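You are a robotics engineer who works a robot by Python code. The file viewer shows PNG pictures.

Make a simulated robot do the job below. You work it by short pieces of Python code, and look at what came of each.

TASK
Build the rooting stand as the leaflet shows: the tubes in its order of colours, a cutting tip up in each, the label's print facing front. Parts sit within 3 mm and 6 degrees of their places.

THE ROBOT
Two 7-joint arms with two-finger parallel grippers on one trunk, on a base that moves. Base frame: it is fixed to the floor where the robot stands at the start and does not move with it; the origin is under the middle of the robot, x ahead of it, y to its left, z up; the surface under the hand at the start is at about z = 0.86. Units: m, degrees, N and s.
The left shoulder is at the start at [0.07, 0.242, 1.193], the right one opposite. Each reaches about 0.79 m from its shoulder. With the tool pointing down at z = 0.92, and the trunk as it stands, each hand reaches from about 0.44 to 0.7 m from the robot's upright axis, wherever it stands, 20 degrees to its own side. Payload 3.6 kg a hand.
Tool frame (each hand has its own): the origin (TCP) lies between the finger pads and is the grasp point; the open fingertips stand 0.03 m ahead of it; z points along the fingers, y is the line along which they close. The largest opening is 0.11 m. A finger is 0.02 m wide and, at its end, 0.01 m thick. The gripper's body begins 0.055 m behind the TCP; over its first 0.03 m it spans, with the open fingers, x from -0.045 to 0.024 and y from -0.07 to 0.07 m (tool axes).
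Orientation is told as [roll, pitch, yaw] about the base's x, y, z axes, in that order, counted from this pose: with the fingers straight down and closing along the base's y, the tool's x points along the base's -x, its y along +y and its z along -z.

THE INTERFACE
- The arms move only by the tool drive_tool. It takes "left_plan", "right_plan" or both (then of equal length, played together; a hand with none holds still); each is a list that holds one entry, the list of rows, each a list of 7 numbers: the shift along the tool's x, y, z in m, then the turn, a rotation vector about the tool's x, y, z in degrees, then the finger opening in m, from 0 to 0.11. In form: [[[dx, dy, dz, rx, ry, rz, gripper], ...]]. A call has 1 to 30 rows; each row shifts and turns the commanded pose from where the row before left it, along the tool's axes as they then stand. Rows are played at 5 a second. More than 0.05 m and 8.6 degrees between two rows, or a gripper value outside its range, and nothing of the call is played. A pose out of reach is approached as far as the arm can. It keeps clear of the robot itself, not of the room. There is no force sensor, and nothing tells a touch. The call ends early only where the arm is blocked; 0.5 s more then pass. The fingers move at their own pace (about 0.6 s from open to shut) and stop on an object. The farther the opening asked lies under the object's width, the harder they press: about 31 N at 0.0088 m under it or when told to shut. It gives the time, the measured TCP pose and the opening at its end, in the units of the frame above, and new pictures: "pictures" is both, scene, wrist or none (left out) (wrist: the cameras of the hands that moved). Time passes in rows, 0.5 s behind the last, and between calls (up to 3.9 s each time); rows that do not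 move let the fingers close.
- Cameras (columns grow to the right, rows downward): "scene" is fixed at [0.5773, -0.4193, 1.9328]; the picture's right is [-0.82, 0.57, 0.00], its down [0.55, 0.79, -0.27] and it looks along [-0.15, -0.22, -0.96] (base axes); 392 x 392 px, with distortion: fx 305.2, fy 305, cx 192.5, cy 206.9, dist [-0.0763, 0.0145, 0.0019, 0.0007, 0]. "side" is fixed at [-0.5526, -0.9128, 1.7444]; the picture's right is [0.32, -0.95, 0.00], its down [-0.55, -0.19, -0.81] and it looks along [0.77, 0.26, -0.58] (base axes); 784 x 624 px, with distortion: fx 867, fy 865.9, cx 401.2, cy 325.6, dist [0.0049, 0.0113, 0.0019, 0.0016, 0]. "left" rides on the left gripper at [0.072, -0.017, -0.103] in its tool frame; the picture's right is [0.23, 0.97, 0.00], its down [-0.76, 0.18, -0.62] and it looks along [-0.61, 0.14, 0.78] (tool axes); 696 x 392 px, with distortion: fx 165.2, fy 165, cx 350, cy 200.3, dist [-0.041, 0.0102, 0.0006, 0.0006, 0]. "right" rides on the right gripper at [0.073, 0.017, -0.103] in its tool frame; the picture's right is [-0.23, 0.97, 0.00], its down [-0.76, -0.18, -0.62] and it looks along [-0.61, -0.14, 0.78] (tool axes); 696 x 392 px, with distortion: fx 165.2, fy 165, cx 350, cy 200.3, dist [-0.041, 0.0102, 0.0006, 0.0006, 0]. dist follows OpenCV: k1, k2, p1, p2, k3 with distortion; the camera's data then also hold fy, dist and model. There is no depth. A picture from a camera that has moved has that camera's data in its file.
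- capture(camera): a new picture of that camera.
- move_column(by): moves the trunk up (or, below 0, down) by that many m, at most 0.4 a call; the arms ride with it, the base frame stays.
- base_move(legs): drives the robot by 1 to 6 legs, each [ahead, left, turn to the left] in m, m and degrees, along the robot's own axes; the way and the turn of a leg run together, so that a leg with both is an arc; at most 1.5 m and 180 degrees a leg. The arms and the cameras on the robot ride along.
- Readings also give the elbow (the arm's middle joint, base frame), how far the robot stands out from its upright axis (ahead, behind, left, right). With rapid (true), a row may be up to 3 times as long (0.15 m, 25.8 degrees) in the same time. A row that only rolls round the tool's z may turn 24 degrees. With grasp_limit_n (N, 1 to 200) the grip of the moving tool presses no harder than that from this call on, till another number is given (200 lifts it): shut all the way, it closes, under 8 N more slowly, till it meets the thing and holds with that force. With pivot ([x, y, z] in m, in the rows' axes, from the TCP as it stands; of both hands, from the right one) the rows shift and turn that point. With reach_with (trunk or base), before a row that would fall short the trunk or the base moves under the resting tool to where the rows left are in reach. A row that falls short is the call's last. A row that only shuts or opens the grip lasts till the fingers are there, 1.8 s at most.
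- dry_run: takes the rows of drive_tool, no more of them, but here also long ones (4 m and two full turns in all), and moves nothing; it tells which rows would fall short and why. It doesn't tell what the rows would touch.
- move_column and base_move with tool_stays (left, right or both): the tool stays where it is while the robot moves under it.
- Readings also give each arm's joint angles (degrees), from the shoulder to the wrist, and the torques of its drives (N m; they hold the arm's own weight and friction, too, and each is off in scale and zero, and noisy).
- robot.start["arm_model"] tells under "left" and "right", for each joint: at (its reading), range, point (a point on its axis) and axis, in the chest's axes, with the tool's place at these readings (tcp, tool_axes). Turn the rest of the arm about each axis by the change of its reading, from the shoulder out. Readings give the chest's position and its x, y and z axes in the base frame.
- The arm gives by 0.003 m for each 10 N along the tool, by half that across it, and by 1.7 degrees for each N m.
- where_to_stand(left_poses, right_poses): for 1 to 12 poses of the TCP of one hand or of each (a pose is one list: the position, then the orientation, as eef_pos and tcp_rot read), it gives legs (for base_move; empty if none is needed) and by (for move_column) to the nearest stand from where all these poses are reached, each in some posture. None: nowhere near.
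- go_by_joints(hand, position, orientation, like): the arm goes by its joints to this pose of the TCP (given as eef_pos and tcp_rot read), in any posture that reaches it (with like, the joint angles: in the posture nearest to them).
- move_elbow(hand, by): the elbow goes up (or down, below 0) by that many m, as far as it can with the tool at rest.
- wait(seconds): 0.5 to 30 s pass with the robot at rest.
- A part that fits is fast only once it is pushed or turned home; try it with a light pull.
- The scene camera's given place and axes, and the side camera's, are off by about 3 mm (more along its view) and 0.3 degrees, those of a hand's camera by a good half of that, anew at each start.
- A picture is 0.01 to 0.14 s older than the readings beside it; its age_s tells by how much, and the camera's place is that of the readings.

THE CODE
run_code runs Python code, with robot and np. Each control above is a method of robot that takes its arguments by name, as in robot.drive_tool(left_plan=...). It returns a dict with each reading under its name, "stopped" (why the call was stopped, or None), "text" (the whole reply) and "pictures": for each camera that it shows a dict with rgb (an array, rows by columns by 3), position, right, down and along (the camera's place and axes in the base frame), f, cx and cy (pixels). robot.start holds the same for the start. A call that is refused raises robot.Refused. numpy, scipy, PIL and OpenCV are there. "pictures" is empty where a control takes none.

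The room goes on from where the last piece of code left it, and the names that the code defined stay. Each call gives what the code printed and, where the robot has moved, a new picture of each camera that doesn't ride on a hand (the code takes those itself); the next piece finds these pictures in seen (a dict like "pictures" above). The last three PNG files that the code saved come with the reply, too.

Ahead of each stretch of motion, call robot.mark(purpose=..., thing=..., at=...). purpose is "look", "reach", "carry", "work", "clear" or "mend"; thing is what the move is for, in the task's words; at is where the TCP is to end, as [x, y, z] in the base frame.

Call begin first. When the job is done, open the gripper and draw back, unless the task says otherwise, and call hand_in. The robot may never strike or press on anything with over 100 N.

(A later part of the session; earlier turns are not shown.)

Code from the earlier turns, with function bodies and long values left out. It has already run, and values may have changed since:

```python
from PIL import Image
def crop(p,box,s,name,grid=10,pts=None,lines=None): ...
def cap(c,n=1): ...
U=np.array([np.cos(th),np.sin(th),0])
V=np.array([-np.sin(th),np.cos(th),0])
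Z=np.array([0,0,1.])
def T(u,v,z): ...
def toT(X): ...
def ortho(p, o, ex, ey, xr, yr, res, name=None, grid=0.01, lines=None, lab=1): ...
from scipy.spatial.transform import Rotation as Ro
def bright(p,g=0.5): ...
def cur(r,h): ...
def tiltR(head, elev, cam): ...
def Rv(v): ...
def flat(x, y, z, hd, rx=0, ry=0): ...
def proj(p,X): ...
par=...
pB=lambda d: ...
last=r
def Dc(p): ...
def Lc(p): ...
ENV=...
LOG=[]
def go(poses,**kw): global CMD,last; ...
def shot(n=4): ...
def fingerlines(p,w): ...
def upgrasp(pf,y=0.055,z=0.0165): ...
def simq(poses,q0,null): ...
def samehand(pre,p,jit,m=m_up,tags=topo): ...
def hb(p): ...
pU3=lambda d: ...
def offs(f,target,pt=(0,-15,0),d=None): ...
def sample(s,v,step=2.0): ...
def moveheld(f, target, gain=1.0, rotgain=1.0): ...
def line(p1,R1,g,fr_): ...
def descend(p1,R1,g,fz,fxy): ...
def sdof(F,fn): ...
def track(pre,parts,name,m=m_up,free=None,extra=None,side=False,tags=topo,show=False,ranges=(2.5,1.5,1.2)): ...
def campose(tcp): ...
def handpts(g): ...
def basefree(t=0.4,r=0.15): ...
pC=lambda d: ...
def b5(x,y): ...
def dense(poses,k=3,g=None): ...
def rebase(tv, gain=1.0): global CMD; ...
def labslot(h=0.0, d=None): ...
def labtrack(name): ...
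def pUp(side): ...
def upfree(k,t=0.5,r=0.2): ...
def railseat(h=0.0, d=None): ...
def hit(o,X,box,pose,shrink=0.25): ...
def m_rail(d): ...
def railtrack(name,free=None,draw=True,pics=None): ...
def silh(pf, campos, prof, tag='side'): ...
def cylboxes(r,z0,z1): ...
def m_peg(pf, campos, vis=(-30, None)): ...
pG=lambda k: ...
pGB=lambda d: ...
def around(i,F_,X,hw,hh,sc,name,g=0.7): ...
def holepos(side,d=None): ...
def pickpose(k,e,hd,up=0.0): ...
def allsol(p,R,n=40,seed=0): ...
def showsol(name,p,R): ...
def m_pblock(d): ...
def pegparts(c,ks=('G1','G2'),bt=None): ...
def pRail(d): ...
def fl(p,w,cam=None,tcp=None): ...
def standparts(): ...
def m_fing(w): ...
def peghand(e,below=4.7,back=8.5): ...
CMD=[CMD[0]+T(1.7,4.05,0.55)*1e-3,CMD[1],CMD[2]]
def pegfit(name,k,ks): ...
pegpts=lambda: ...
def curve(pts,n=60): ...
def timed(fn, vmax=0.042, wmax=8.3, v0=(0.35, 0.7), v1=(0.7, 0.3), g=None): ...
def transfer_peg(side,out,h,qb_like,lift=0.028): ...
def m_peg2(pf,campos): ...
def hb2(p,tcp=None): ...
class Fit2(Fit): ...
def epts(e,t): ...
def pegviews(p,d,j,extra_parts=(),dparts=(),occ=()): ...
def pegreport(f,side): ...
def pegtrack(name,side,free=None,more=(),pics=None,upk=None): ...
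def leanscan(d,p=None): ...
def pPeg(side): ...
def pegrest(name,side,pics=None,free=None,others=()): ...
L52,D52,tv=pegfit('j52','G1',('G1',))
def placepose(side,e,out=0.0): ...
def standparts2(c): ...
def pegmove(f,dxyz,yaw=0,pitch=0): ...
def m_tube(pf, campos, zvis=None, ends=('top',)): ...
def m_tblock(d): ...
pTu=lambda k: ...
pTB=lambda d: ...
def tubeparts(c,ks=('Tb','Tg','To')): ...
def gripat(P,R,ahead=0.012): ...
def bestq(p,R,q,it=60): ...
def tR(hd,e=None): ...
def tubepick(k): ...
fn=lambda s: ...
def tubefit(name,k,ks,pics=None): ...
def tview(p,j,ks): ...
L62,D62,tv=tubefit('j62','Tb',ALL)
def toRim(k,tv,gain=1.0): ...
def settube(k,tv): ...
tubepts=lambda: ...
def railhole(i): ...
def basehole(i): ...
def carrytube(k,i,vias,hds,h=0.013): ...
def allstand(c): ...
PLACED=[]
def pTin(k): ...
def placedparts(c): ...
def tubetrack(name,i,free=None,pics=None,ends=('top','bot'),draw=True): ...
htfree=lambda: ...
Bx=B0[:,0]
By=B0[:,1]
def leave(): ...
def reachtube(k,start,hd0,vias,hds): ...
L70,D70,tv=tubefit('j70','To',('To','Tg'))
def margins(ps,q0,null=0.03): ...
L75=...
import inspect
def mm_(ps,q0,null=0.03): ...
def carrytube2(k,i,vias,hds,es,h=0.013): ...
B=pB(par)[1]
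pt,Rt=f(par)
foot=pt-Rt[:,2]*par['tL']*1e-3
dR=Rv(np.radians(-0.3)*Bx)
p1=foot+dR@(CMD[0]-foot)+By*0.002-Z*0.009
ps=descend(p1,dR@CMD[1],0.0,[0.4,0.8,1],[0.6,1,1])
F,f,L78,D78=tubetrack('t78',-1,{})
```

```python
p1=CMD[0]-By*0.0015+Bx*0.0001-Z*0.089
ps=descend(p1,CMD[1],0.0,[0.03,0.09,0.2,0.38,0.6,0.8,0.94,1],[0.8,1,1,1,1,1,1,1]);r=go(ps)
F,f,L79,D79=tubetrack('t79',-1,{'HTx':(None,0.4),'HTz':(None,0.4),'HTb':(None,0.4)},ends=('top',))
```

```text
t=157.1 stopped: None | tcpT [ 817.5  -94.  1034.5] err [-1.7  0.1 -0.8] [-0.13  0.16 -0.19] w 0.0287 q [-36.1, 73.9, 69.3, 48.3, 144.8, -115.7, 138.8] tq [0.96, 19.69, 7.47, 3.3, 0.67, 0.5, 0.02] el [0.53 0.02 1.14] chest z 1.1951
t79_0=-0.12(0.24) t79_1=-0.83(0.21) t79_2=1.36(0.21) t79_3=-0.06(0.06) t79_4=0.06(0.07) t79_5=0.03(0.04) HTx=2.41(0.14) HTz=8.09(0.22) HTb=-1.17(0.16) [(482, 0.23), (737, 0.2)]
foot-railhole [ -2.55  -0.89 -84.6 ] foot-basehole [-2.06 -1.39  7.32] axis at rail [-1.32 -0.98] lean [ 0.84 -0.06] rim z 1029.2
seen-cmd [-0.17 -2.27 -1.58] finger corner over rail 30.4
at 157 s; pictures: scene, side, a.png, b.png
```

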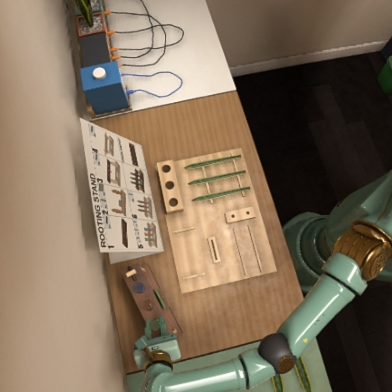

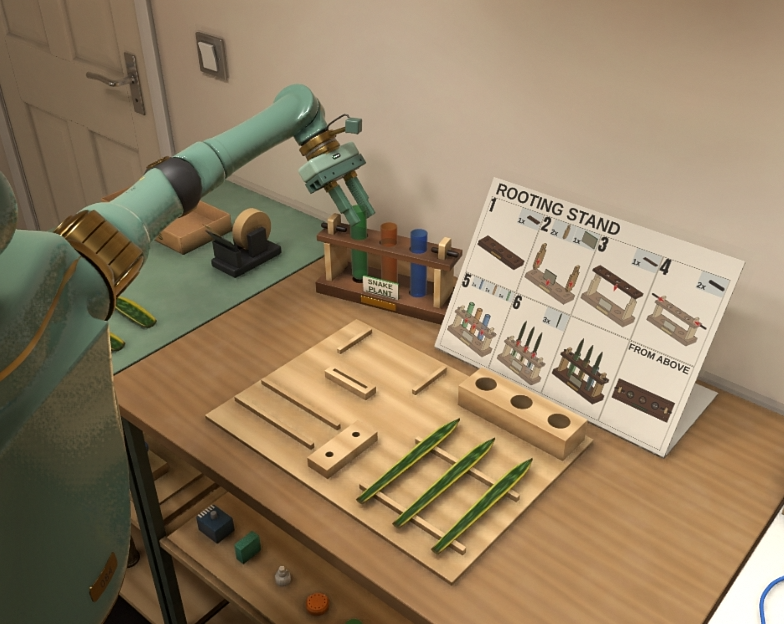

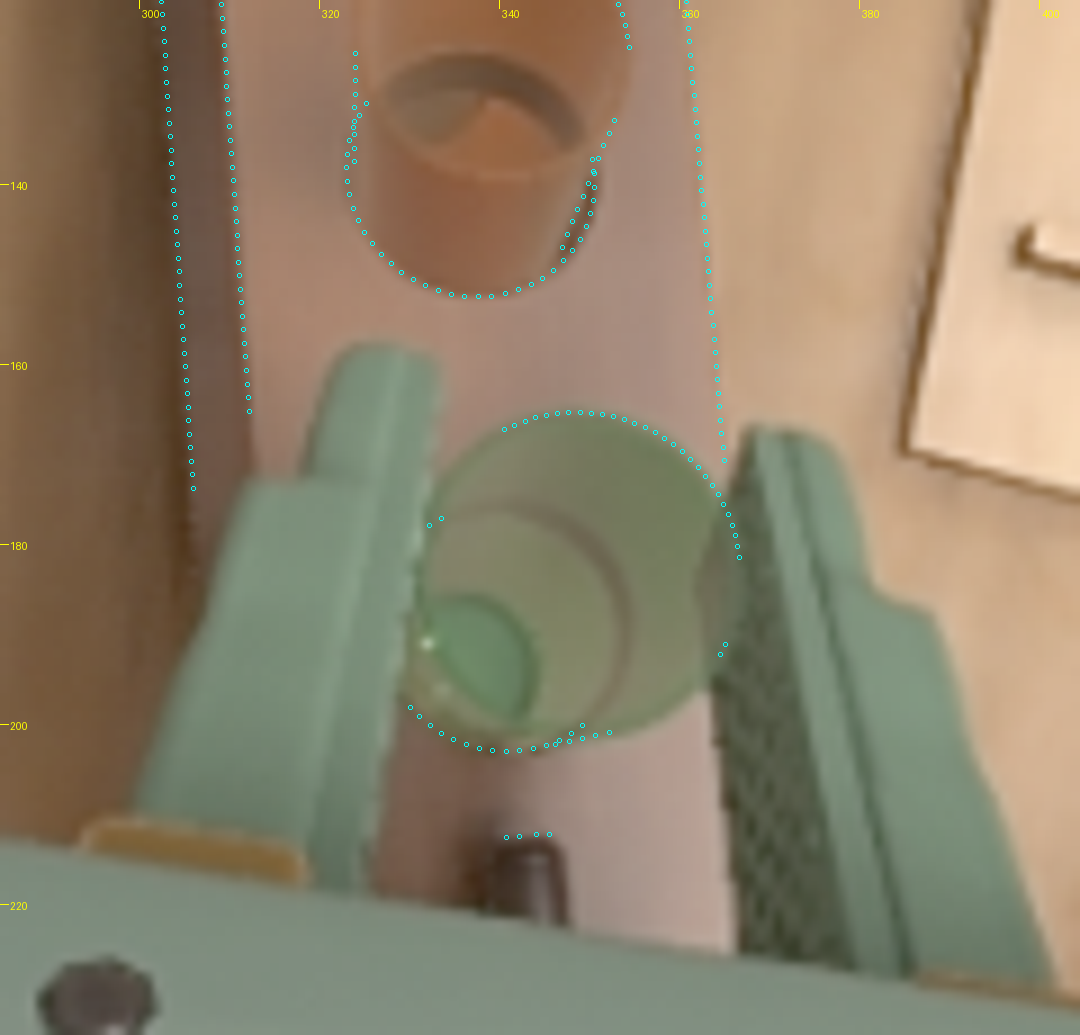

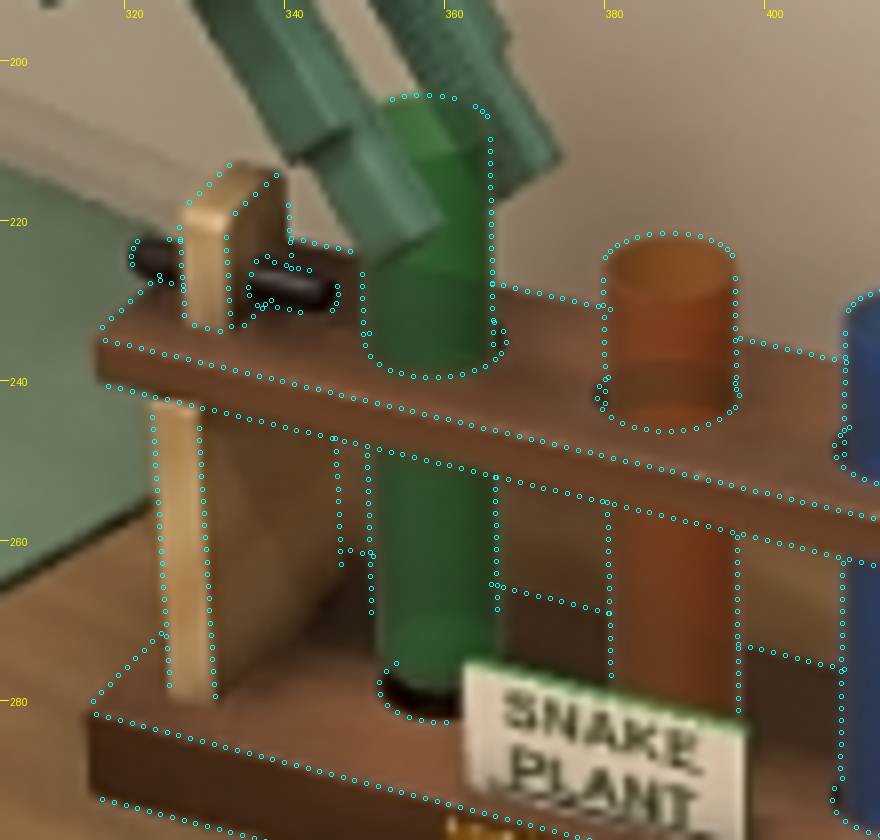

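```python
p1=CMD[0]+By*0.0008+Bx*0.0009-Z*0.0232
ps=descend(p1,CMD[1],0.0,[0.15,0.4,0.68,0.9,1],[0.7,1,1,1,1]);r=go(ps)
F,f,L80,D80=tubetrack('t80',-1,{'HTx':(None,0.4),'HTz':(None,0.4),'HTb':(-0.5,0.4)},ends=('top',))
```

```text
t=158.5 stopped: None | tcpT [ 819.3  -95.4 1012. ] err [-0.9 -0.7 -0.1] [-0.03  0.08 -0.13] w 0.0287 q [-34.0, 73.6, 63.5, 46.8, 144.7, -111.8, 134.4] tq [1.41, 20.32, 6.73, 3.29, 0.8, 0.67, 0.0] el [0.53 0.02 1.14] chest z 1.1952
t80_0=0.26(0.21) t80_1=-0.26(0.18) t80_2=0.26(0.17) t80_3=-0.08(0.05) t80_4=0.10(0.06) t80_5=0.08(0.04) HTx=2.54(0.14) HTz=8.05(0.22) HTb=-1.16(0.16) [(521, 0.25), (710, 0.18)]
foot-railhole [  -0.82    0.64 -106.52] foot-basehole [ -0.32   0.15 -14.6 ] axis at rail [1.04 0.43] lean [ 1.   -0.12] rim z 1007.3
seen-cmd [ 1.01 -1.67 -0.4 ] finger corner over rail 8.4
at 159 s; pictures: scene, side, a.png, b.png
```

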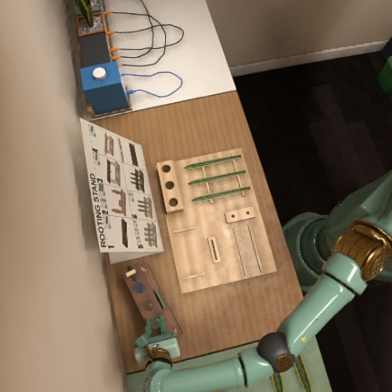

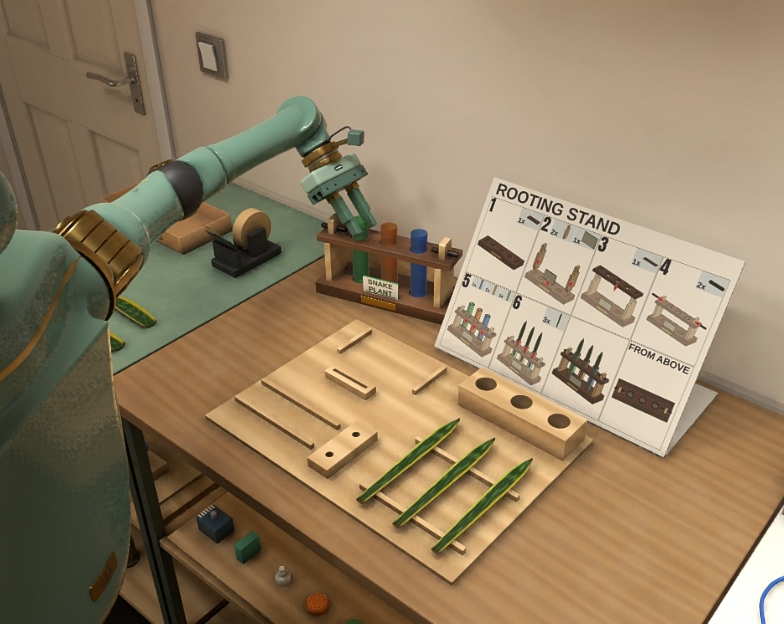

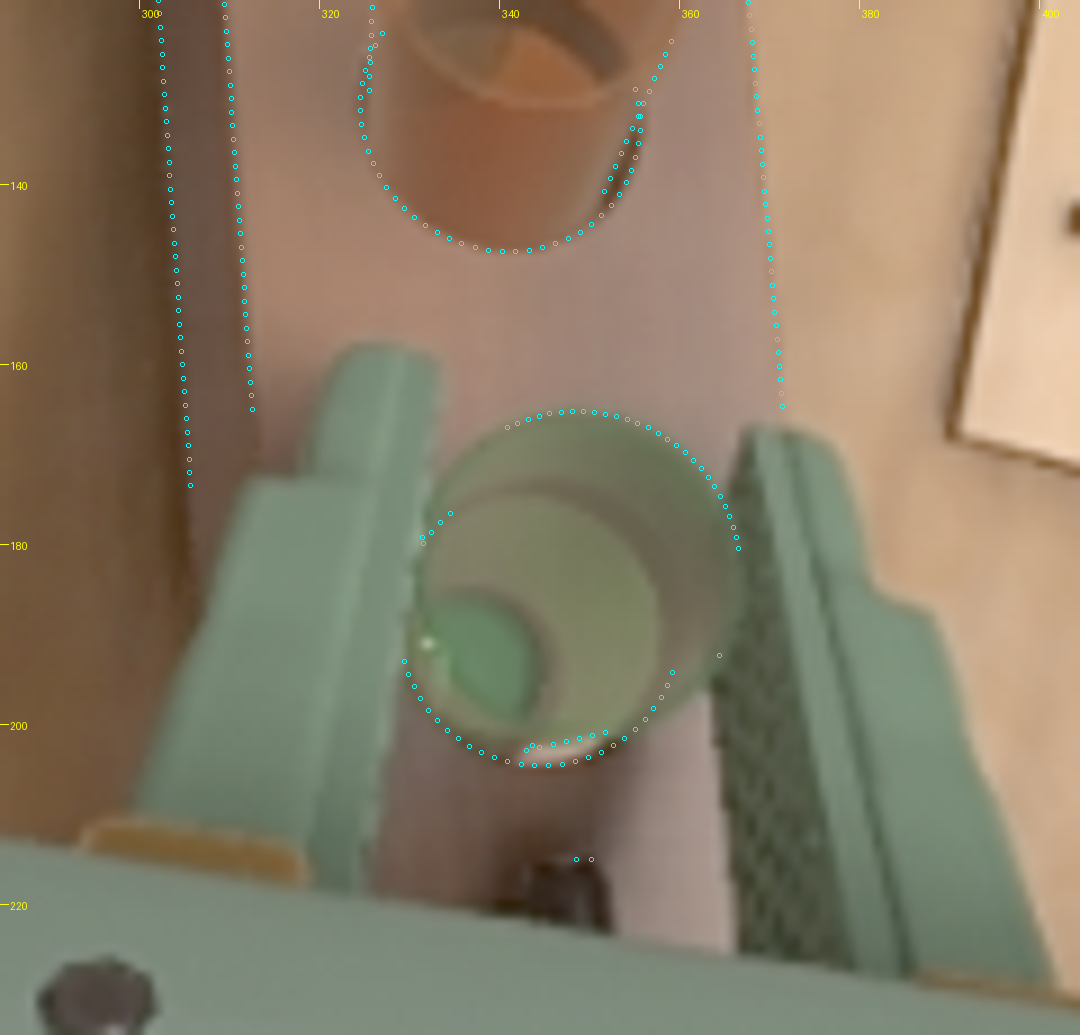

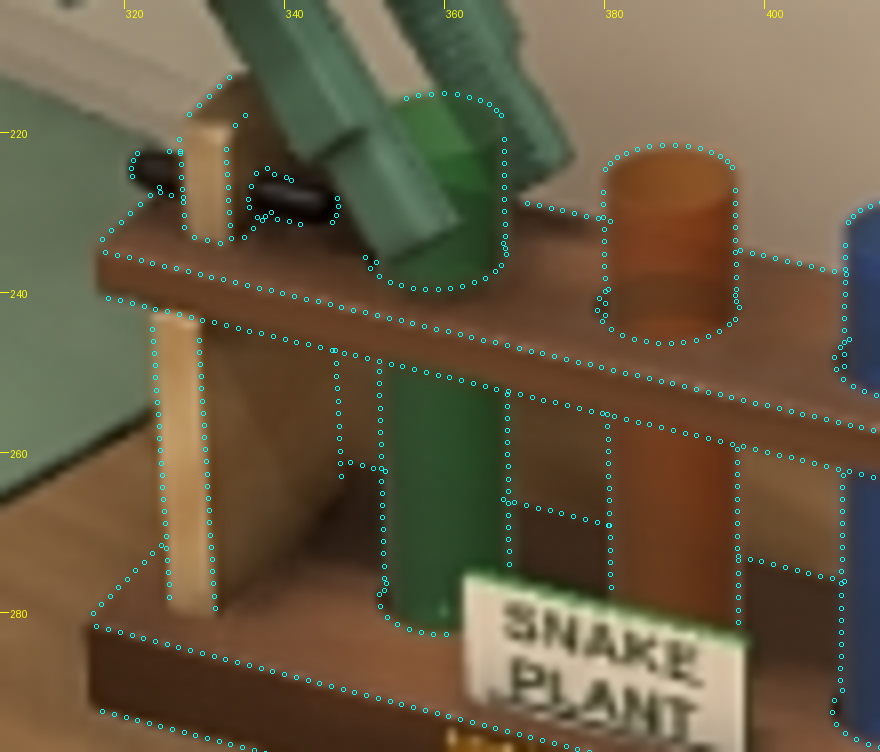

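```python
par.update(TgPh=124.8,TgPx=0.,TgPy=0.,TgPa=0.,TgPb=0.5);PLACED.append('Tg');ENV['Tg']=(ENV['To'][0],pTin('Tg')(par))
D81=cap('side',12)
crop(D81,(345,405,545,565),6,'a.png')
crop(D81,(480,290,700,440),6,'b.png')
# which hand pictures see the cuttings and the leaflet best
for n in range(0,81):
    p=globals().get('L%d'%n)
    if p is None:continue
    X=np.array([T(.41,-.48,.881),T(.627,-.48,.881),T(.41,-.61,.881),T(.627,-.61,.881)]);c=(X-np.array(p['position']))@np.array(p['along'])
    uv=proj(p,X);ok=(c>0)&(uv[:,0]>0)&(uv[:,0]<696)&(uv[:,1]>0)&(uv[:,1]<392)
    print(n,toT(np.array(p['position'])).round(2),ok.astype(int),c.round(2))
```

```text
0 [0.28 0.03 1.21] [0 0 0 0] [0.14 0.25 0.1  0.21]
1 [ 0.1  -0.49  1.21] [1 1 1 1] [0.39 0.48 0.45 0.54]
2 [ 0.51 -0.32  1.08] [1 1 1 1] [0.17 0.18 0.15 0.16]
3 [ 0.49 -0.33  1.03] [1 1 0 0] [0.12 0.13 0.1  0.11]
4 [ 0.49 -0.32  1.03] [1 1 0 0] [0.12 0.13 0.1  0.11]
5 [ 0.51 -0.28  1.13] [1 1 1 1] [0.22 0.26 0.21 0.25]
6 [ 0.52 -0.32  1.08] [1 1 1 1] [0.17 0.18 0.15 0.16]
7 [ 0.5  -0.32  1.02] [1 1 0 0] [0.12 0.13 0.1  0.11]
8 [ 0.5  -0.32  1.06] [1 1 0 0] [0.15 0.16 0.13 0.14]
9 [ 0.81 -0.13  0.98] [0 1 1 1] [0.16 0.25 0.28 0.36]
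10 [ 0.81 -0.13  0.96] [0 1 1 1] [0.16 0.24 0.27 0.36]
11 [ 0.81 -0.13  0.95] [0 1 1 1] [0.16 0.24 0.27 0.36]
12 [ 0.81 -0.13  0.94] [0 1 1 1] [0.15 0.24 0.27 0.36]
13 [ 0.81 -0.13  0.94] [0 1 1 1] [0.15 0.24 0.27 0.36]
14 [ 0.81 -0.13  0.94] [0 1 1 1] [0.15 0.24 0.27 0.36]
15 [ 0.52 -0.24  1.08] [1 1 0 0] [0.16 0.17 0.14 0.15]
16 [ 0.49 -0.24  1.02] [0 0 0 0] [0.1  0.11 0.08 0.09]
17 [0.75 0.08 0.97] [1 1 1 1] [0.37 0.46 0.49 0.57]
18 [0.75 0.08 0.96] [1 1 1 1] [0.37 0.46 0.49 0.58]
19 [0.75 0.08 0.95] [1 1 1 1] [0.37 0.46 0.49 0.57]
20 [0.75 0.08 0.94] [1 1 1 1] [0.37 0.46 0.49 0.57]
21 [ 0.58 -0.22  1.07] [1 1 1 1] [0.28 0.31 0.36 0.39]
22 [ 0.57 -0.21  1.03] [1 1 1 1] [0.25 0.28 0.33 0.36]
23 [ 0.58 -0.22  1.03] [1 1 1 1] [0.25 0.28 0.33 0.36]
24 [ 0.77 -0.1   1.05] [0 1 1 1] [0.23 0.3  0.3  0.37]
29 [ 0.66 -0.2   1.04] [1 1 1 1] [0.26 0.29 0.34 0.37]
30 [ 0.66 -0.19  1.  ] [1 1 1 1] [0.23 0.26 0.31 0.34]
36 [ 0.79 -0.06  1.13] [1 1 1 1] [0.31 0.38 0.38 0.45]
37 [ 0.6  -0.28  0.99] [1 1 1 1] [0.3  0.16 0.38 0.24]
38 [ 0.59 -0.29  0.98] [1 1 1 1] [0.28 0.14 0.37 0.23]
39 [ 0.59 -0.29  0.98] [1 1 1 1] [0.28 0.14 0.37 0.23]
40 [ 0.59 -0.29  0.98] [1 1 1 1] [0.28 0.14 0.37 0.23]
41 [ 0.59 -0.29  1.01] [1 1 1 1] [0.29 0.15 0.38 0.24]
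42 [0.78 0.08 1.12] [1 1 1 1] [0.45 0.44 0.5  0.49]
43 [0.79 0.07 1.12] [1 1 1 1] [0.43 0.42 0.48 0.47]
44 [0.79 0.04 1.12] [1 1 1 1] [0.43 0.42 0.47 0.46]
45 [0.79 0.05 1.12] [1 1 1 1] [0.43 0.42 0.47 0.47]
46 [0.79 0.05 1.12] [1 1 1 1] [0.43 0.42 0.48 0.47]
47 [0.79 0.05 1.12] [1 1 1 1] [0.43 0.42 0.48 0.47]
48 [0.79 0.07 1.12] [1 1 1 1] [0.44 0.43 0.49 0.48]
49 [0.8  0.05 1.12] [1 1 1 1] [0.43 0.42 0.48 0.47]
50 [0.76 0.05 1.17] [1 1 1 1] [0.48 0.47 0.53 0.52]
51 [ 0.55 -0.3   1.  ] [1 1 1 1] [0.26 0.1  0.33 0.18]
52 [ 0.55 -0.3   0.98] [1 0 1 1] [0.24 0.09 0.32 0.17]
53 [ 0.55 -0.3   1.01] [1 1 1 1] [0.26 0.1  0.34 0.18]
54 [ 0.84 -0.13  1.13] [1 1 1 1] [0.38 0.37 0.43 0.42]
55 [ 0.85 -0.14  1.12] [1 1 1 1] [0.36 0.35 0.41 0.4 ]
56 [ 0.85 -0.16  1.12] [1 1 1 1] [0.35 0.34 0.4  0.39]
57 [ 0.85 -0.14  1.12] [1 1 1 1] [0.36 0.35 0.41 0.4 ]
58 [ 0.85 -0.16  1.12] [1 1 1 1] [0.35 0.35 0.4  0.39]
59 [ 0.85 -0.16  1.12] [1 1 1 1] [0.35 0.35 0.4  0.39]
60 [ 0.84 -0.16  1.16] [1 1 1 1] [0.4  0.39 0.44 0.44]
61 [ 0.71 -0.45  1.14] [1 1 1 1] [0.31 0.27 0.31 0.28]
62 [ 0.71 -0.45  1.14] [1 1 1 1] [0.31 0.27 0.31 0.28]
63 [ 0.71 -0.46  1.14] [1 1 1 1] [0.3  0.27 0.3  0.27]
64 [ 0.86 -0.19  1.26] [1 1 1 1] [0.46 0.43 0.47 0.44]
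65 [ 0.87 -0.19  1.21] [1 1 1 1] [0.41 0.38 0.42 0.39]
66 [ 0.87 -0.19  1.15] [1 1 1 1] [0.35 0.32 0.36 0.33]
67 [ 0.87 -0.19  1.14] [1 1 1 1] [0.34 0.31 0.35 0.32]
68 [ 0.86 -0.19  1.17] [1 1 1 1] [0.37 0.34 0.38 0.35]
69 [ 0.71 -0.58  1.14] [1 1 1 1] [0.3  0.27 0.3  0.27]
70 [ 0.71 -0.59  1.14] [1 1 1 1] [0.29 0.26 0.3  0.27]
71 [ 0.85 -0.14  1.26] [1 1 1 1] [0.46 0.43 0.46 0.43]
72 [ 0.85 -0.14  1.16] [1 1 1 1] [0.36 0.33 0.37 0.34]
73 [ 0.85 -0.14  1.14] [1 1 1 1] [0.34 0.31 0.35 0.32]
74 [ 0.85 -0.13  1.18] [1 1 1 1] [0.38 0.35 0.39 0.36]
75 [ 0.71 -0.52  1.14] [1 1 1 1] [0.3  0.27 0.31 0.28]
76 [ 0.71 -0.52  1.14] [1 1 1 1] [0.3  0.26 0.3  0.27]
77 [ 0.83 -0.08  1.26] [1 1 1 1] [0.45 0.42 0.46 0.43]
78 [ 0.84 -0.08  1.25] [1 1 1 1] [0.45 0.42 0.45 0.42]
79 [ 0.83 -0.08  1.16] [1 1 1 0] [0.36 0.33 0.37 0.34]
80 [ 0.84 -0.08  1.14] [1 1 1 0] [0.34 0.31 0.35 0.32]
at 159 s; pictures: a.png, b.png
```

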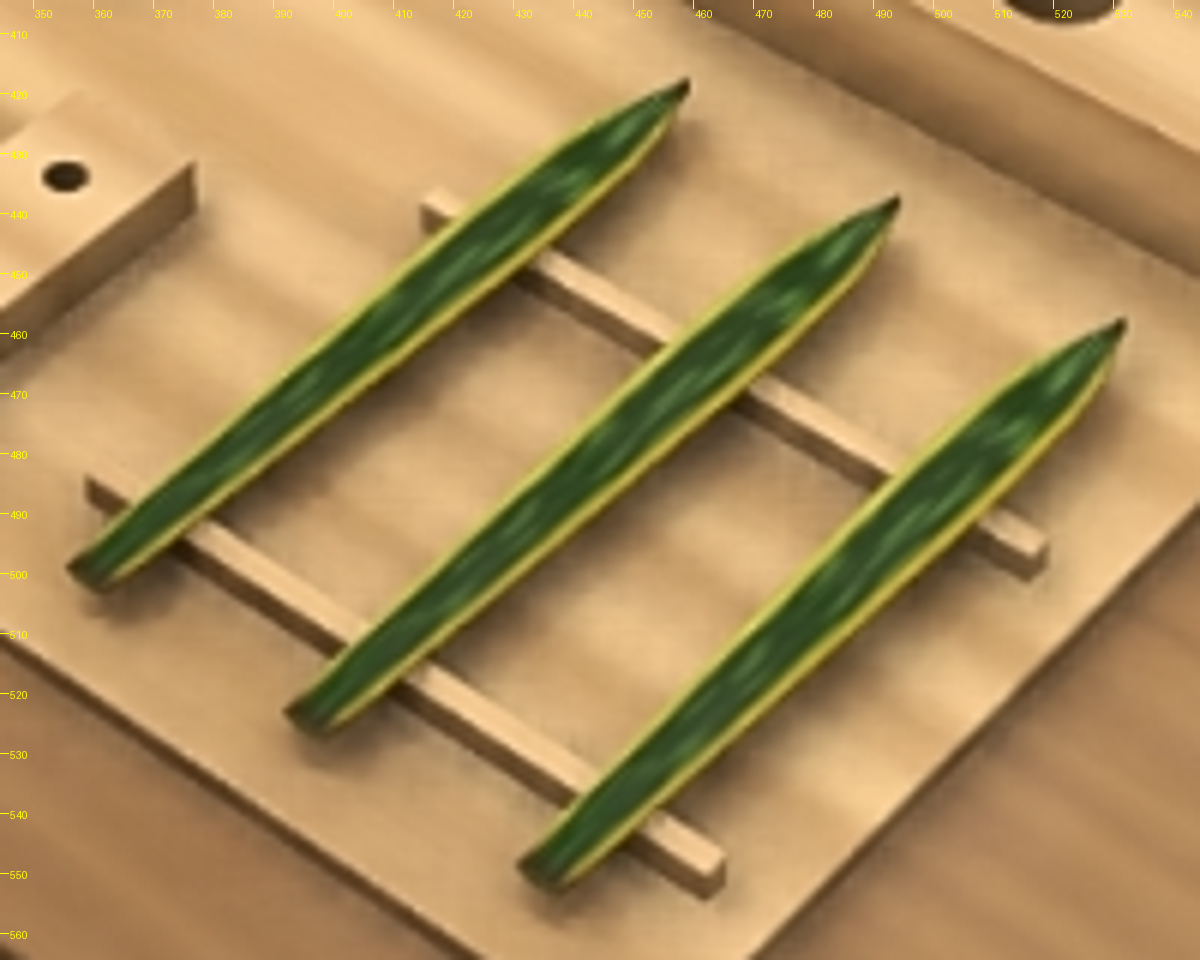

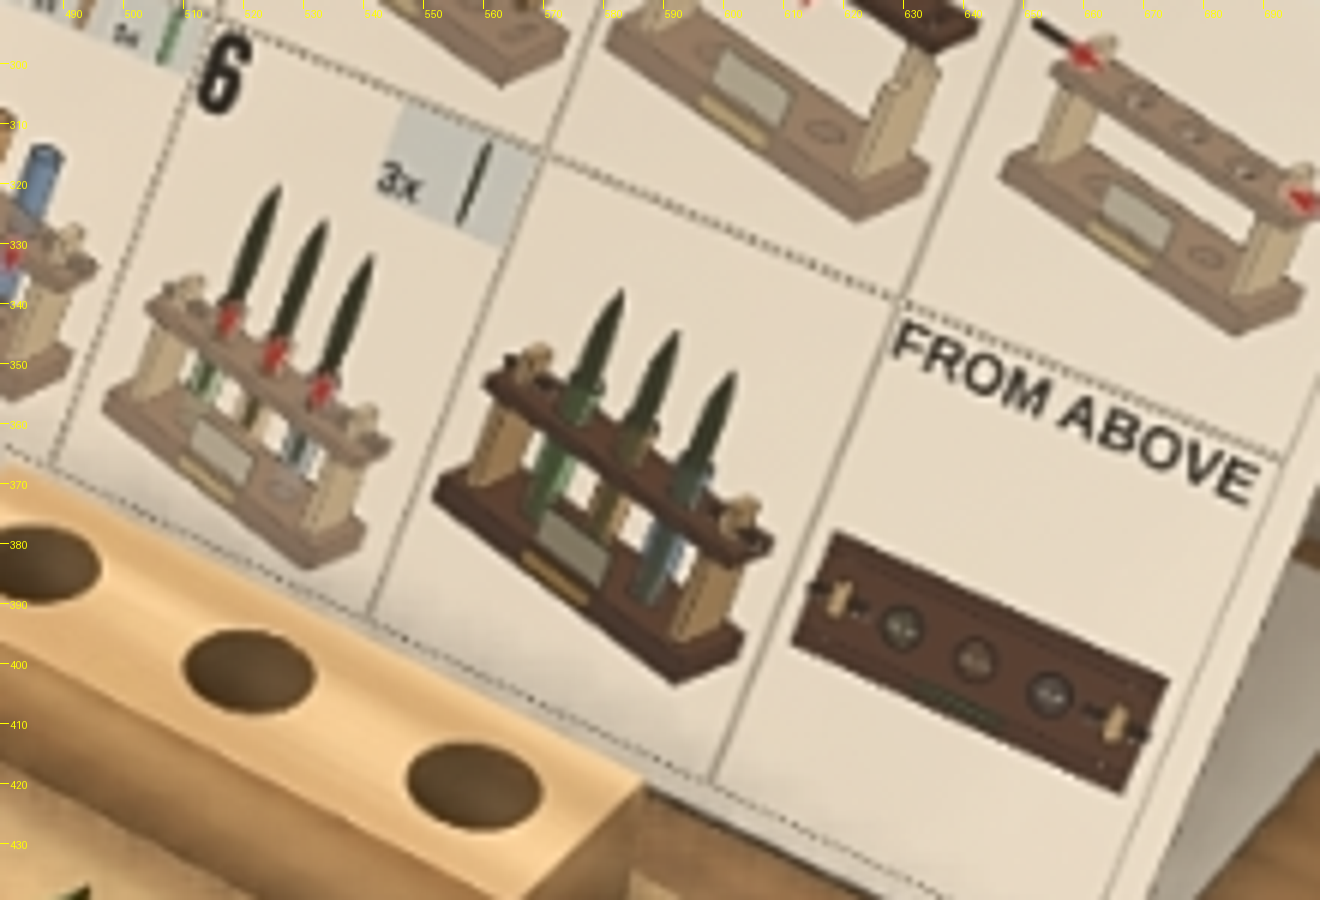

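```python
O_=T(0,0,0.882)
ims=[]
for p in (L75,L62,L70):
    ims.append(np.array(ortho(Lc(p),O_,U,V,(0.39,0.65),(-0.635,-0.455),0.0004,lab=2)))
I=Image.fromarray(np.vstack(ims));I.save('a.png')
ortho(Dc(D81),O_,U,V,(0.39,0.65),(-0.635,-0.455),0.0002,'b.png',lab=2)
crop(bright(L52,0.8),(0,0,696,392),2,'c.png',grid=50)
```

```text
at 159 s; pictures: a.png, b.png, c.png
```

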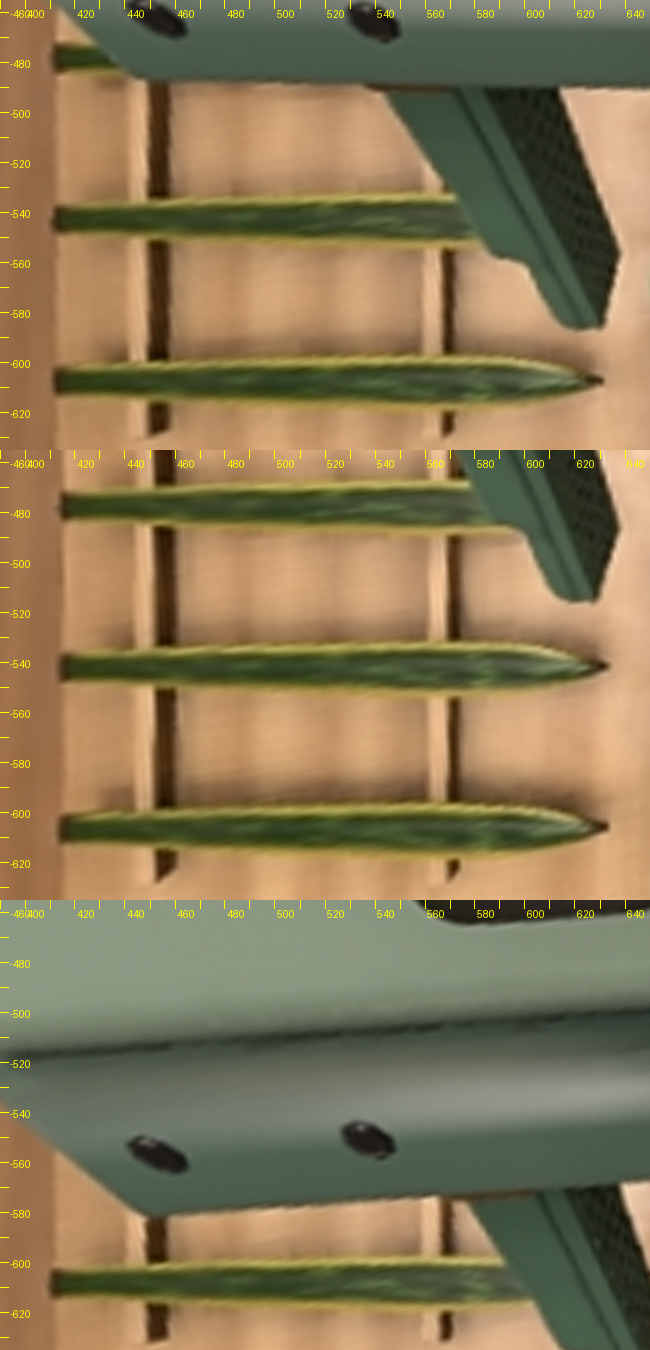

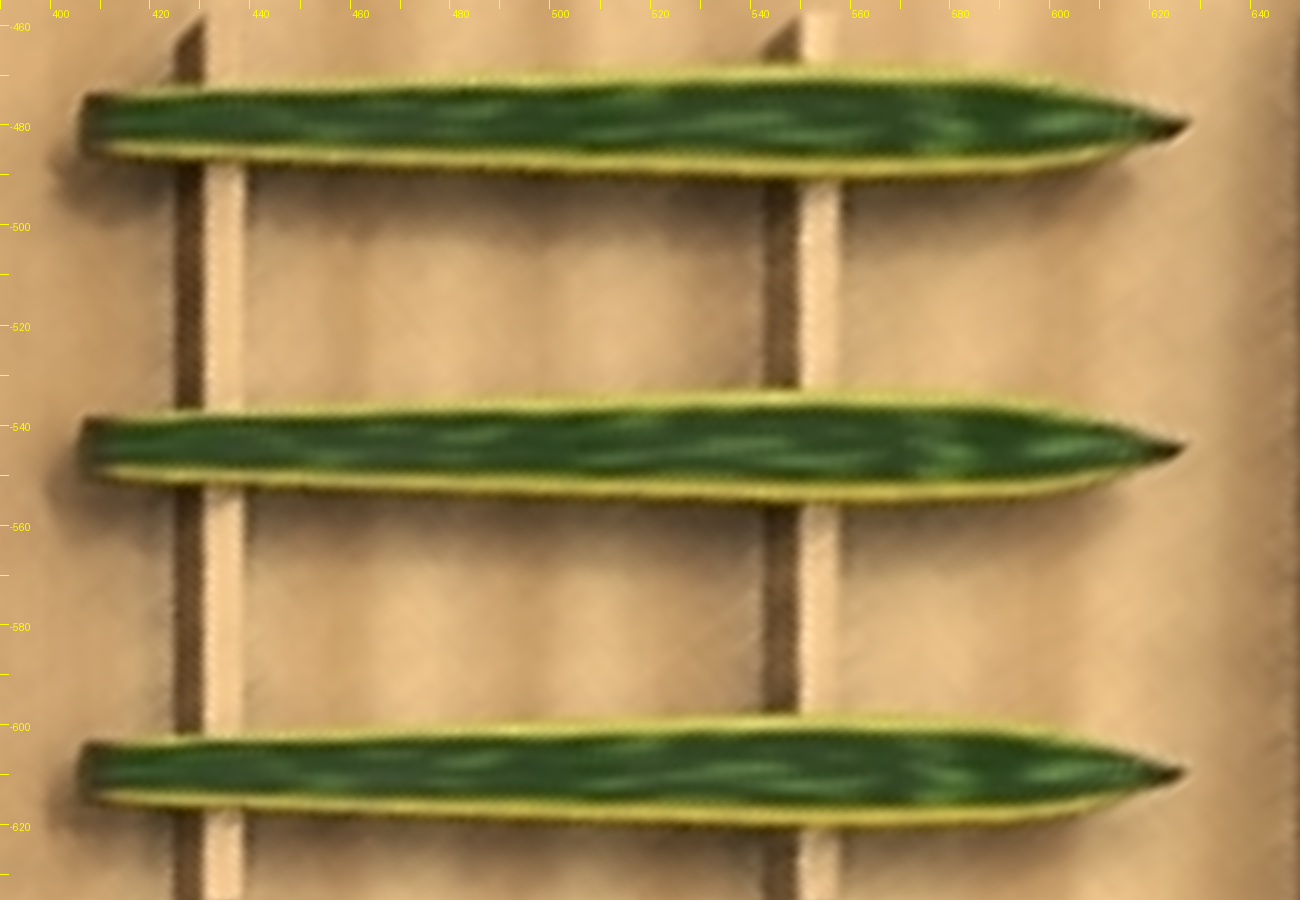

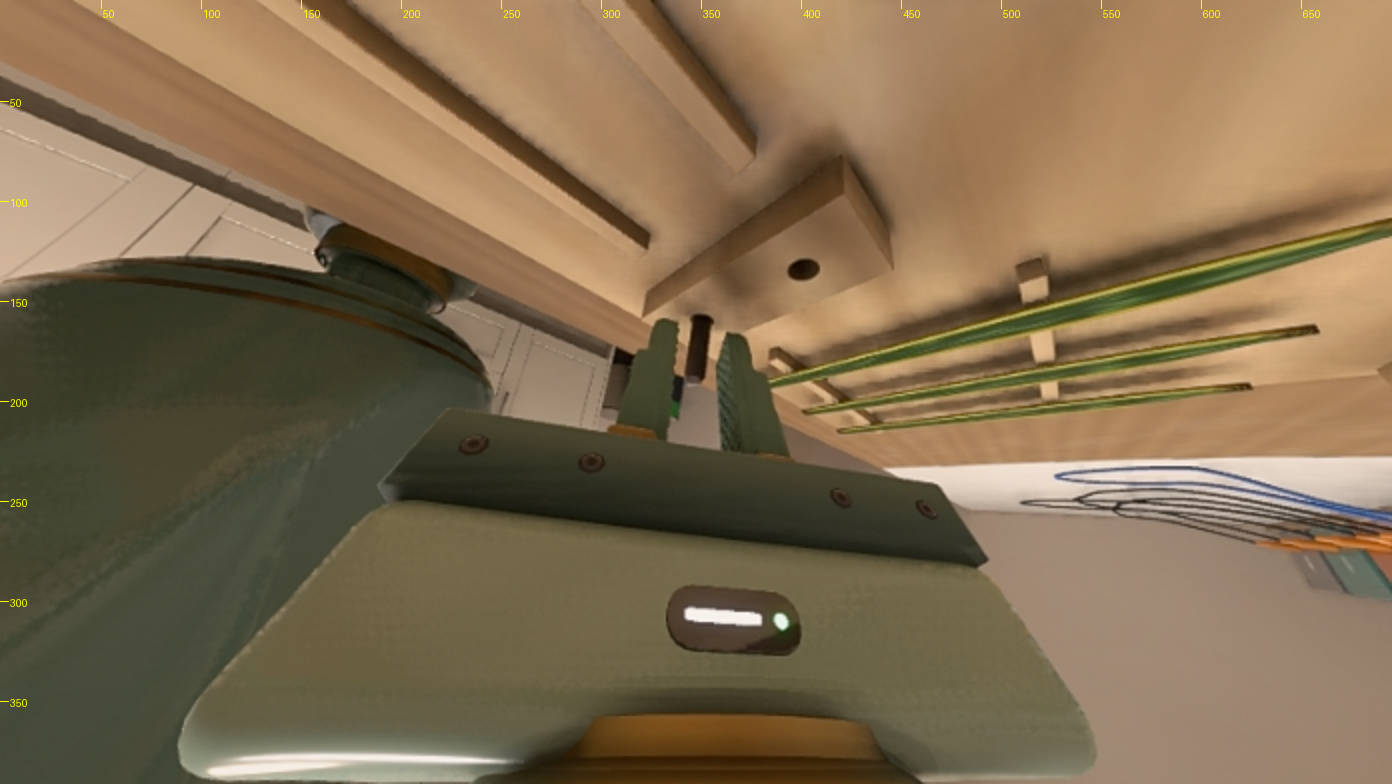

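```python
print(last['left_joint angles'])
for tl in(15,30):
  for cam,cam2 in(('up','down'),('down','up')):
    print('=====',tl,cam)
    for v_ in(-.479,-.609):
        R_=tiltR(-U,90-tl,cam);showsol('pick %.3f'%v_,T(.578,v_,.883)-R_[:,2]*0.02,R_)
    for i in(1,-1):
        R_=tiltR(By,tl,cam2)
        for h in(0.064,0.22):showsol('place %d h %.2f'%(i,h),railhole(i)+Z*h-R_[:,2]*0.02,R_)
```

```text
[-34.0, 73.6, 63.5, 46.8, 144.7, -111.8, 134.4]
===== 15 up
pick -0.479
    [  47.   41.  -24.   82.  120. -143.  135.] m 21 el 1.02
    [  48.   43.  -28.   82.  120. -138.  133.] m 26 el 1.03
    [  54.   49.  -40.   82.  120. -126.  127.] m 38 el 1.06
    [  52.   47.  -37.   83. -153.  129. -145.] m 11 el 1.05
    [  56.   50.  -43.   82. -145.  124. -140.] m 19 el 1.06
    [  66.   55.  -62.   82. -128.  110. -132.] m 36 el 1.10
pick -0.609
    [  68.    9.    2.   41.   70. -141.  111.] m 23 el 1.06
    [  70.   18.  -27.   41.   94. -131.  113.] m 33 el 1.07
    [  89.  -10.   96.   41.  -46. -112.   66.] m 13 el 1.14
    [  75.   24.  -49.   40. -154.  120. -151.] m 10 el 1.09
    [  76.   25.  -55.   41. -147.  117. -149.] m 17 el 1.10
place 1 h 0.06
    [ 27.  17.  42. 107. -14. -75.  47.] m 37 el 0.92
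    [  -1.   56.   21.  107.   18. -102.  102.] m 37 el 1.02
    [ -54.   85.   46.  107.   40. -104.  138.] m 12 el 1.17
    [  13.   34.   30.  107.  127.   90. -160.] m 12 el 0.95
    [ 50.  -1.  63. 107. 128.  52. 162.] m 10 el 0.97
    [ -21.   77.   20.  107.  148.  105. -118.] m 16 el 1.13
place 1 h 0.22
    [ 49.  26.  37. 109.  -5. -97.  37.] m 35 el 1.00
    [ 84.  -3.  67. 109. -34. -55. -18.] m 20 el 1.13
    [ -55.   84.   76.  109.   54. -114.  116.] m 11 el 1.18
    [ 45.  31.  34. 109. 118. 101. 162.] m 10 el 1.00
    [ 50.  25.  37. 109. 116.  96. 158.] m 14 el 1.00
    [ -22.   82.   46.  109.  154.  116. -146.] m 10 el 1.16
place -1 h 0.06
    [ 12.  19.  57. 118.   5. -76.  40.] m 26 el 0.91
    [ 45.   4.  76. 118.   2. -63.  -7.] m 26 el 0.95
    [-58.  59.  58. 118.  26. -92. 119.] m 8 el 1.12
    [ 32.   9.  68. 118. 145.  68. 154.] m 18 el 0.92
    [ 49.   3.  78. 118. 149.  62. 135.] m 15 el 0.96
    [ -33.   48.   50.  118.  146.   90. -136.] m 18 el 1.03
place -1 h 0.22
    [  31.   37.   53.  120.   20. -107.   40.] m 24 el 0.98
    [  -3.   54.   58.  120.   38. -113.   73.] m 24 el 1.03
    [ -51.   63.   83.  120.   50. -107.   98.] m 15 el 1.13
    [ 44.  29.  55. 120. 128. 101. 140.] m 24 el 0.99
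    [ 45.  28.  55. 120. 127. 101. 139.] m 24 el 0.99
    [ -31.   61.   71.  120.  155.  110. -161.] m 9 el 1.09
===== 15 down
pick -0.479
    [  46.   39.  -21.   83.  121. -147.  -43.] m 17 el 1.01
    [  52.   48.  -37.   83.  120. -129.  -52.] m 35 el 1.05
    [  55.   50.  -43.   82.  121. -124.  -54.] m 40 el 1.06
    [  53.   48.  -38.   83. -151.  128.   36.] m 13 el 1.05
    [  55.   50.  -43.   82. -146.  124.   39.] m 18 el 1.06
    [  58.   52.  -48.   82. -140.  120.   43.] m 24 el 1.07
pick -0.609
    [  68.    9.    2.   41.   70. -141.  -69.] m 23 el 1.06
    [  68.   10.   -2.   40.   74. -140.  -69.] m 24 el 1.06
    [  76.   25.  -53.   41.  110. -118.  -70.] m 39 el 1.10
    [ 70.  -1.  30.  40. 110. 141.  -9.] m 22 el 1.07
    [  75.   24.  -51.   40. -151.  119.   30.] m 13 el 1.10
    [  80.   27.  -67.   41. -133.  112.   35.] m 31 el 1.11
place 1 h 0.06
    [  26.   18.   41.  107.  -13.  -77. -131.] m 37 el 0.92
    [ -26.   79.   23.  107.   36. -105.  -49.] m 37 el 1.14
    [   1.  101.  -22.  107.   47. -100.  -29.] m 37 el 1.24
    [ 30.  13.  45. 107. 124.  71.   1.] m 36 el 0.92
    [ 39.   6.  53. 107. 125.  62.  -8.] m 29 el 0.94
    [-50.  85.  42. 107. 154. 104.  71.] m 10 el 1.17
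place 1 h 0.22
    [  43.   33.   33.  109.    3. -103. -132.] m 35 el 1.00
    [ -26.   83.   50.  109.   52. -116.  -67.] m 35 el 1.17
    [116.  -7.  96. 109. -26. -26. 108.] m 16 el 1.29
    [ 45.  30.  34. 109. 118. 101. -19.] m 35 el 1.00
    [ 17.  66.  23. 109. 137. 119.  13.] m 27 el 1.08
    [-34.  83.  56. 109. 156. 116.  37.] m 8 el 1.17
place -1 h 0.06
    [  -2.   28.   52.  118.    8.  -82. -121.] m 26 el 0.93
    [-29.  46.  49. 118.  18. -90. -87.] m 26 el 1.02
    [-57.  59.  57. 118.  26. -92. -62.] m 9 el 1.12
    [  8.  21.  56. 118. 142.  78.   2.] m 22 el 0.91
    [-15.  37.  49. 118. 143.  86.  27.] m 21 el 0.97
    [-35.  49.  50. 118. 146.  91.  46.] m 18 el 1.04
place -1 h 0.22
    [  21.   43.   53.  120.   26. -111. -128.] m 24 el 0.99
    [ -21.   59.   66.  120.   44. -111.  -95.] m 24 el 1.07
    [100.   4.  80. 120. -15. -62. 129.] m 24 el 1.21
    [ 42.  30.  54. 120. 128. 103. -38.] m 24 el 0.99
    [-18.  58.  65. 120. 151. 112.  10.] m 13 el 1.06
    [-27.  60.  69. 120. 154. 111.  16.] m 10 el 1.08
===== 30 up
pick -0.479
    [  51.   39.  -22.   67.  135. -150.  133.] m 14 el 1.03
    [  58.   47.  -42.   67.  135. -130.  120.] m 29 el 1.06
    [  93.   -9.  107.   67.  -46. -127.   47.] m 14 el 1.15
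    [  57.   46.  -39.   67. -143.  133. -155.] m 17 el 1.06
    [  57.   46.  -41.   67. -141.  131. -155.] m 17 el 1.06
    [  67.   51.  -61.   67. -120.  117. -147.] m 25 el 1.09
pick -0.609
place 1 h 0.06
    [  31.   25.   40.  104.    6. -101.   53.] m 40 el 0.95
    [  -3.   66.   23.  104.   46. -110.  107.] m 40 el 1.07
    [ -55.   84.   57.  104.   56. -101.  124.] m 11 el 1.17
    [ 45.  12.  51. 104. 119.  88. 159.] m 13 el 0.96
    [ 46.  11.  52. 104. 118.  86. 158.] m 14 el 0.97
    [  -4.   67.   23.  104.  156.  110. -143.] m 8 el 1.08
place 1 h 0.22
    [  60.   28.   35.  102.    3. -117.   41.] m 42 el 1.05
    [  -8.   86.   40.  102.   72. -123.  110.] m 41 el 1.18
    [ 98.  -0.  70. 102. -50. -65. -12.] m 23 el 1.20
    [ 53.  38.  29. 102. 110. 126. 148.] m 24 el 1.04
    [ 50.  43.  27. 102. 113. 130. 151.] m 21 el 1.05
    [ 47.  46.  25. 102. 116. 132. 154.] m 18 el 1.05
place -1 h 0.06
    [  23.   23.   59.  116.   18. -101.   38.] m 28 el 0.93
    [ -20.   48.   54.  116.   41. -104.   85.] m 28 el 1.01
    [-58.  60.  67. 116.  49. -94. 107.] m 8 el 1.13
    [ 34.  18.  64. 116. 132.  96. 146.] m 26 el 0.94
    [ 42.  15.  67. 116. 130.  93. 140.] m 28 el 0.95
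place -1 h 0.22
    [  36.   47.   49.  113.   41. -136.   59.] m 28 el 1.03
    [  -4.   64.   62.  113.   66. -133.   87.] m 31 el 1.08
    [ -55.   69.   93.  113.   73. -118.   98.] m 11 el 1.16
    [ 38.  46.  49. 113. 118. 135. 135.] m 29 el 1.03
    [ 36.  47.  49. 113. 119. 136. 137.] m 28 el 1.03
===== 30 down
pick -0.479
    [  51.   39.  -24.   67.  135. -148.  -48.] m 16 el 1.03
    [  55.   44.  -34.   67.  134. -137.  -56.] m 27 el 1.05
    [  56.   45.  -38.   67.  135. -134.  -57.] m 29 el 1.05
    [  54.   43.  -32.   67. -152.  139.   20.] m 12 el 1.04
    [  60.   48.  -46.   67. -135.  127.   28.] m 29 el 1.07
    [  61.   49.  -50.   67. -131.  125.   30.] m 33 el 1.07
pick -0.609
place 1 h 0.06
    [  34.   22.   42.  104.    2.  -98. -132.] m 40 el 0.95
    [ -24.   79.   32.  104.   54. -104.  -61.] m 40 el 1.14
    [114.   2. 114. 104. -19. -24.  99.] m 25 el 1.27
    [ 39.  18.  46. 104. 121.  94. -16.] m 40 el 0.95
    [ 21.  37.  32. 104. 131. 108.   3.] m 33 el 0.97
    [ -3.  66.  23. 104. 155. 110.  36.] m 9 el 1.07
place 1 h 0.22
    [  60.   29.   35.  102.    5. -118. -137.] m 35 el 1.05
    [ -20.   87.   50.  102.   73. -122.  -69.] m 42 el 1.19
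    [136.  -1. 107. 102. -81. -17. 138.] m 22 el 1.38
    [ 47.  47.  25. 102. 116. 132. -26.] m 32 el 1.05
    [ 34.  66.  17. 102. 138. 135.  -4.] m 26 el 1.10
    [ 32.  69.  17. 102. 141. 134.  -1.] m 23 el 1.11
place -1 h 0.06
    [  15.   28.   57.  116.   23. -104. -131.] m 28 el 0.93
    [-41.  56.  60. 116.  47. -99. -81.] m 25 el 1.08
    [100.   8. 100. 116. -13. -56. 119.] m 28 el 1.20
    [ 36.  17.  65. 116. 131.  95. -36.] m 28 el 0.94
    [-13.  44.  54. 116. 152. 105.  13.] m 12 el 0.99
    [-15.  45.  54. 116. 154. 105.  15.] m 10 el 1.00
place -1 h 0.22
    [  45.   42.   49.  113.   31. -132. -133.] m 31 el 1.03
    [ -23.   67.   72.  113.   69. -128.  -87.] m 31 el 1.11
    [109.   7.  76. 113. -39. -67. 141.] m 30 el 1.26
    [ 36.  47.  49. 113. 119. 136. -44.] m 28 el 1.03
    [ -1.  63.  60. 113. 146. 134. -13.] m 18 el 1.07
at 159 s; pictures: none, as the robot has not moved
```

```python
crop(bright(L52,0.8),(480,100,696,230),6,'a.png',grid=10)
crop(bright(L52,0.8),(370,150,490,230),10,'b.png',grid=10)
crop(bright(D81,0.7),(420,530,475,565),22,'c.png',grid=5)
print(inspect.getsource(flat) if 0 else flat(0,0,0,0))
print({k:round(float(v),2) for k,v in par.items() if k in('Pz','Oh','sW','su1','su2','TBu','TBv','TBz','tbh','tbw','tbl','tr','tb','thr','Oz','Ou','Ov')})
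```

```text
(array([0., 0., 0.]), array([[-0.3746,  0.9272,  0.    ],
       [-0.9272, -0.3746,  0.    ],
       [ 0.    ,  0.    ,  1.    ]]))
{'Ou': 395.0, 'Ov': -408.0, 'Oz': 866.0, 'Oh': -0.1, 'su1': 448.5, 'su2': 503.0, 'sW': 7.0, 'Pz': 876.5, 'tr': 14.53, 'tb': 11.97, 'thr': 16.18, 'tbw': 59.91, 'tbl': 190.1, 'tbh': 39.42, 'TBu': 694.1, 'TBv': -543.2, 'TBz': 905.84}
at 159 s; pictures: a.png, b.png, c.png
```

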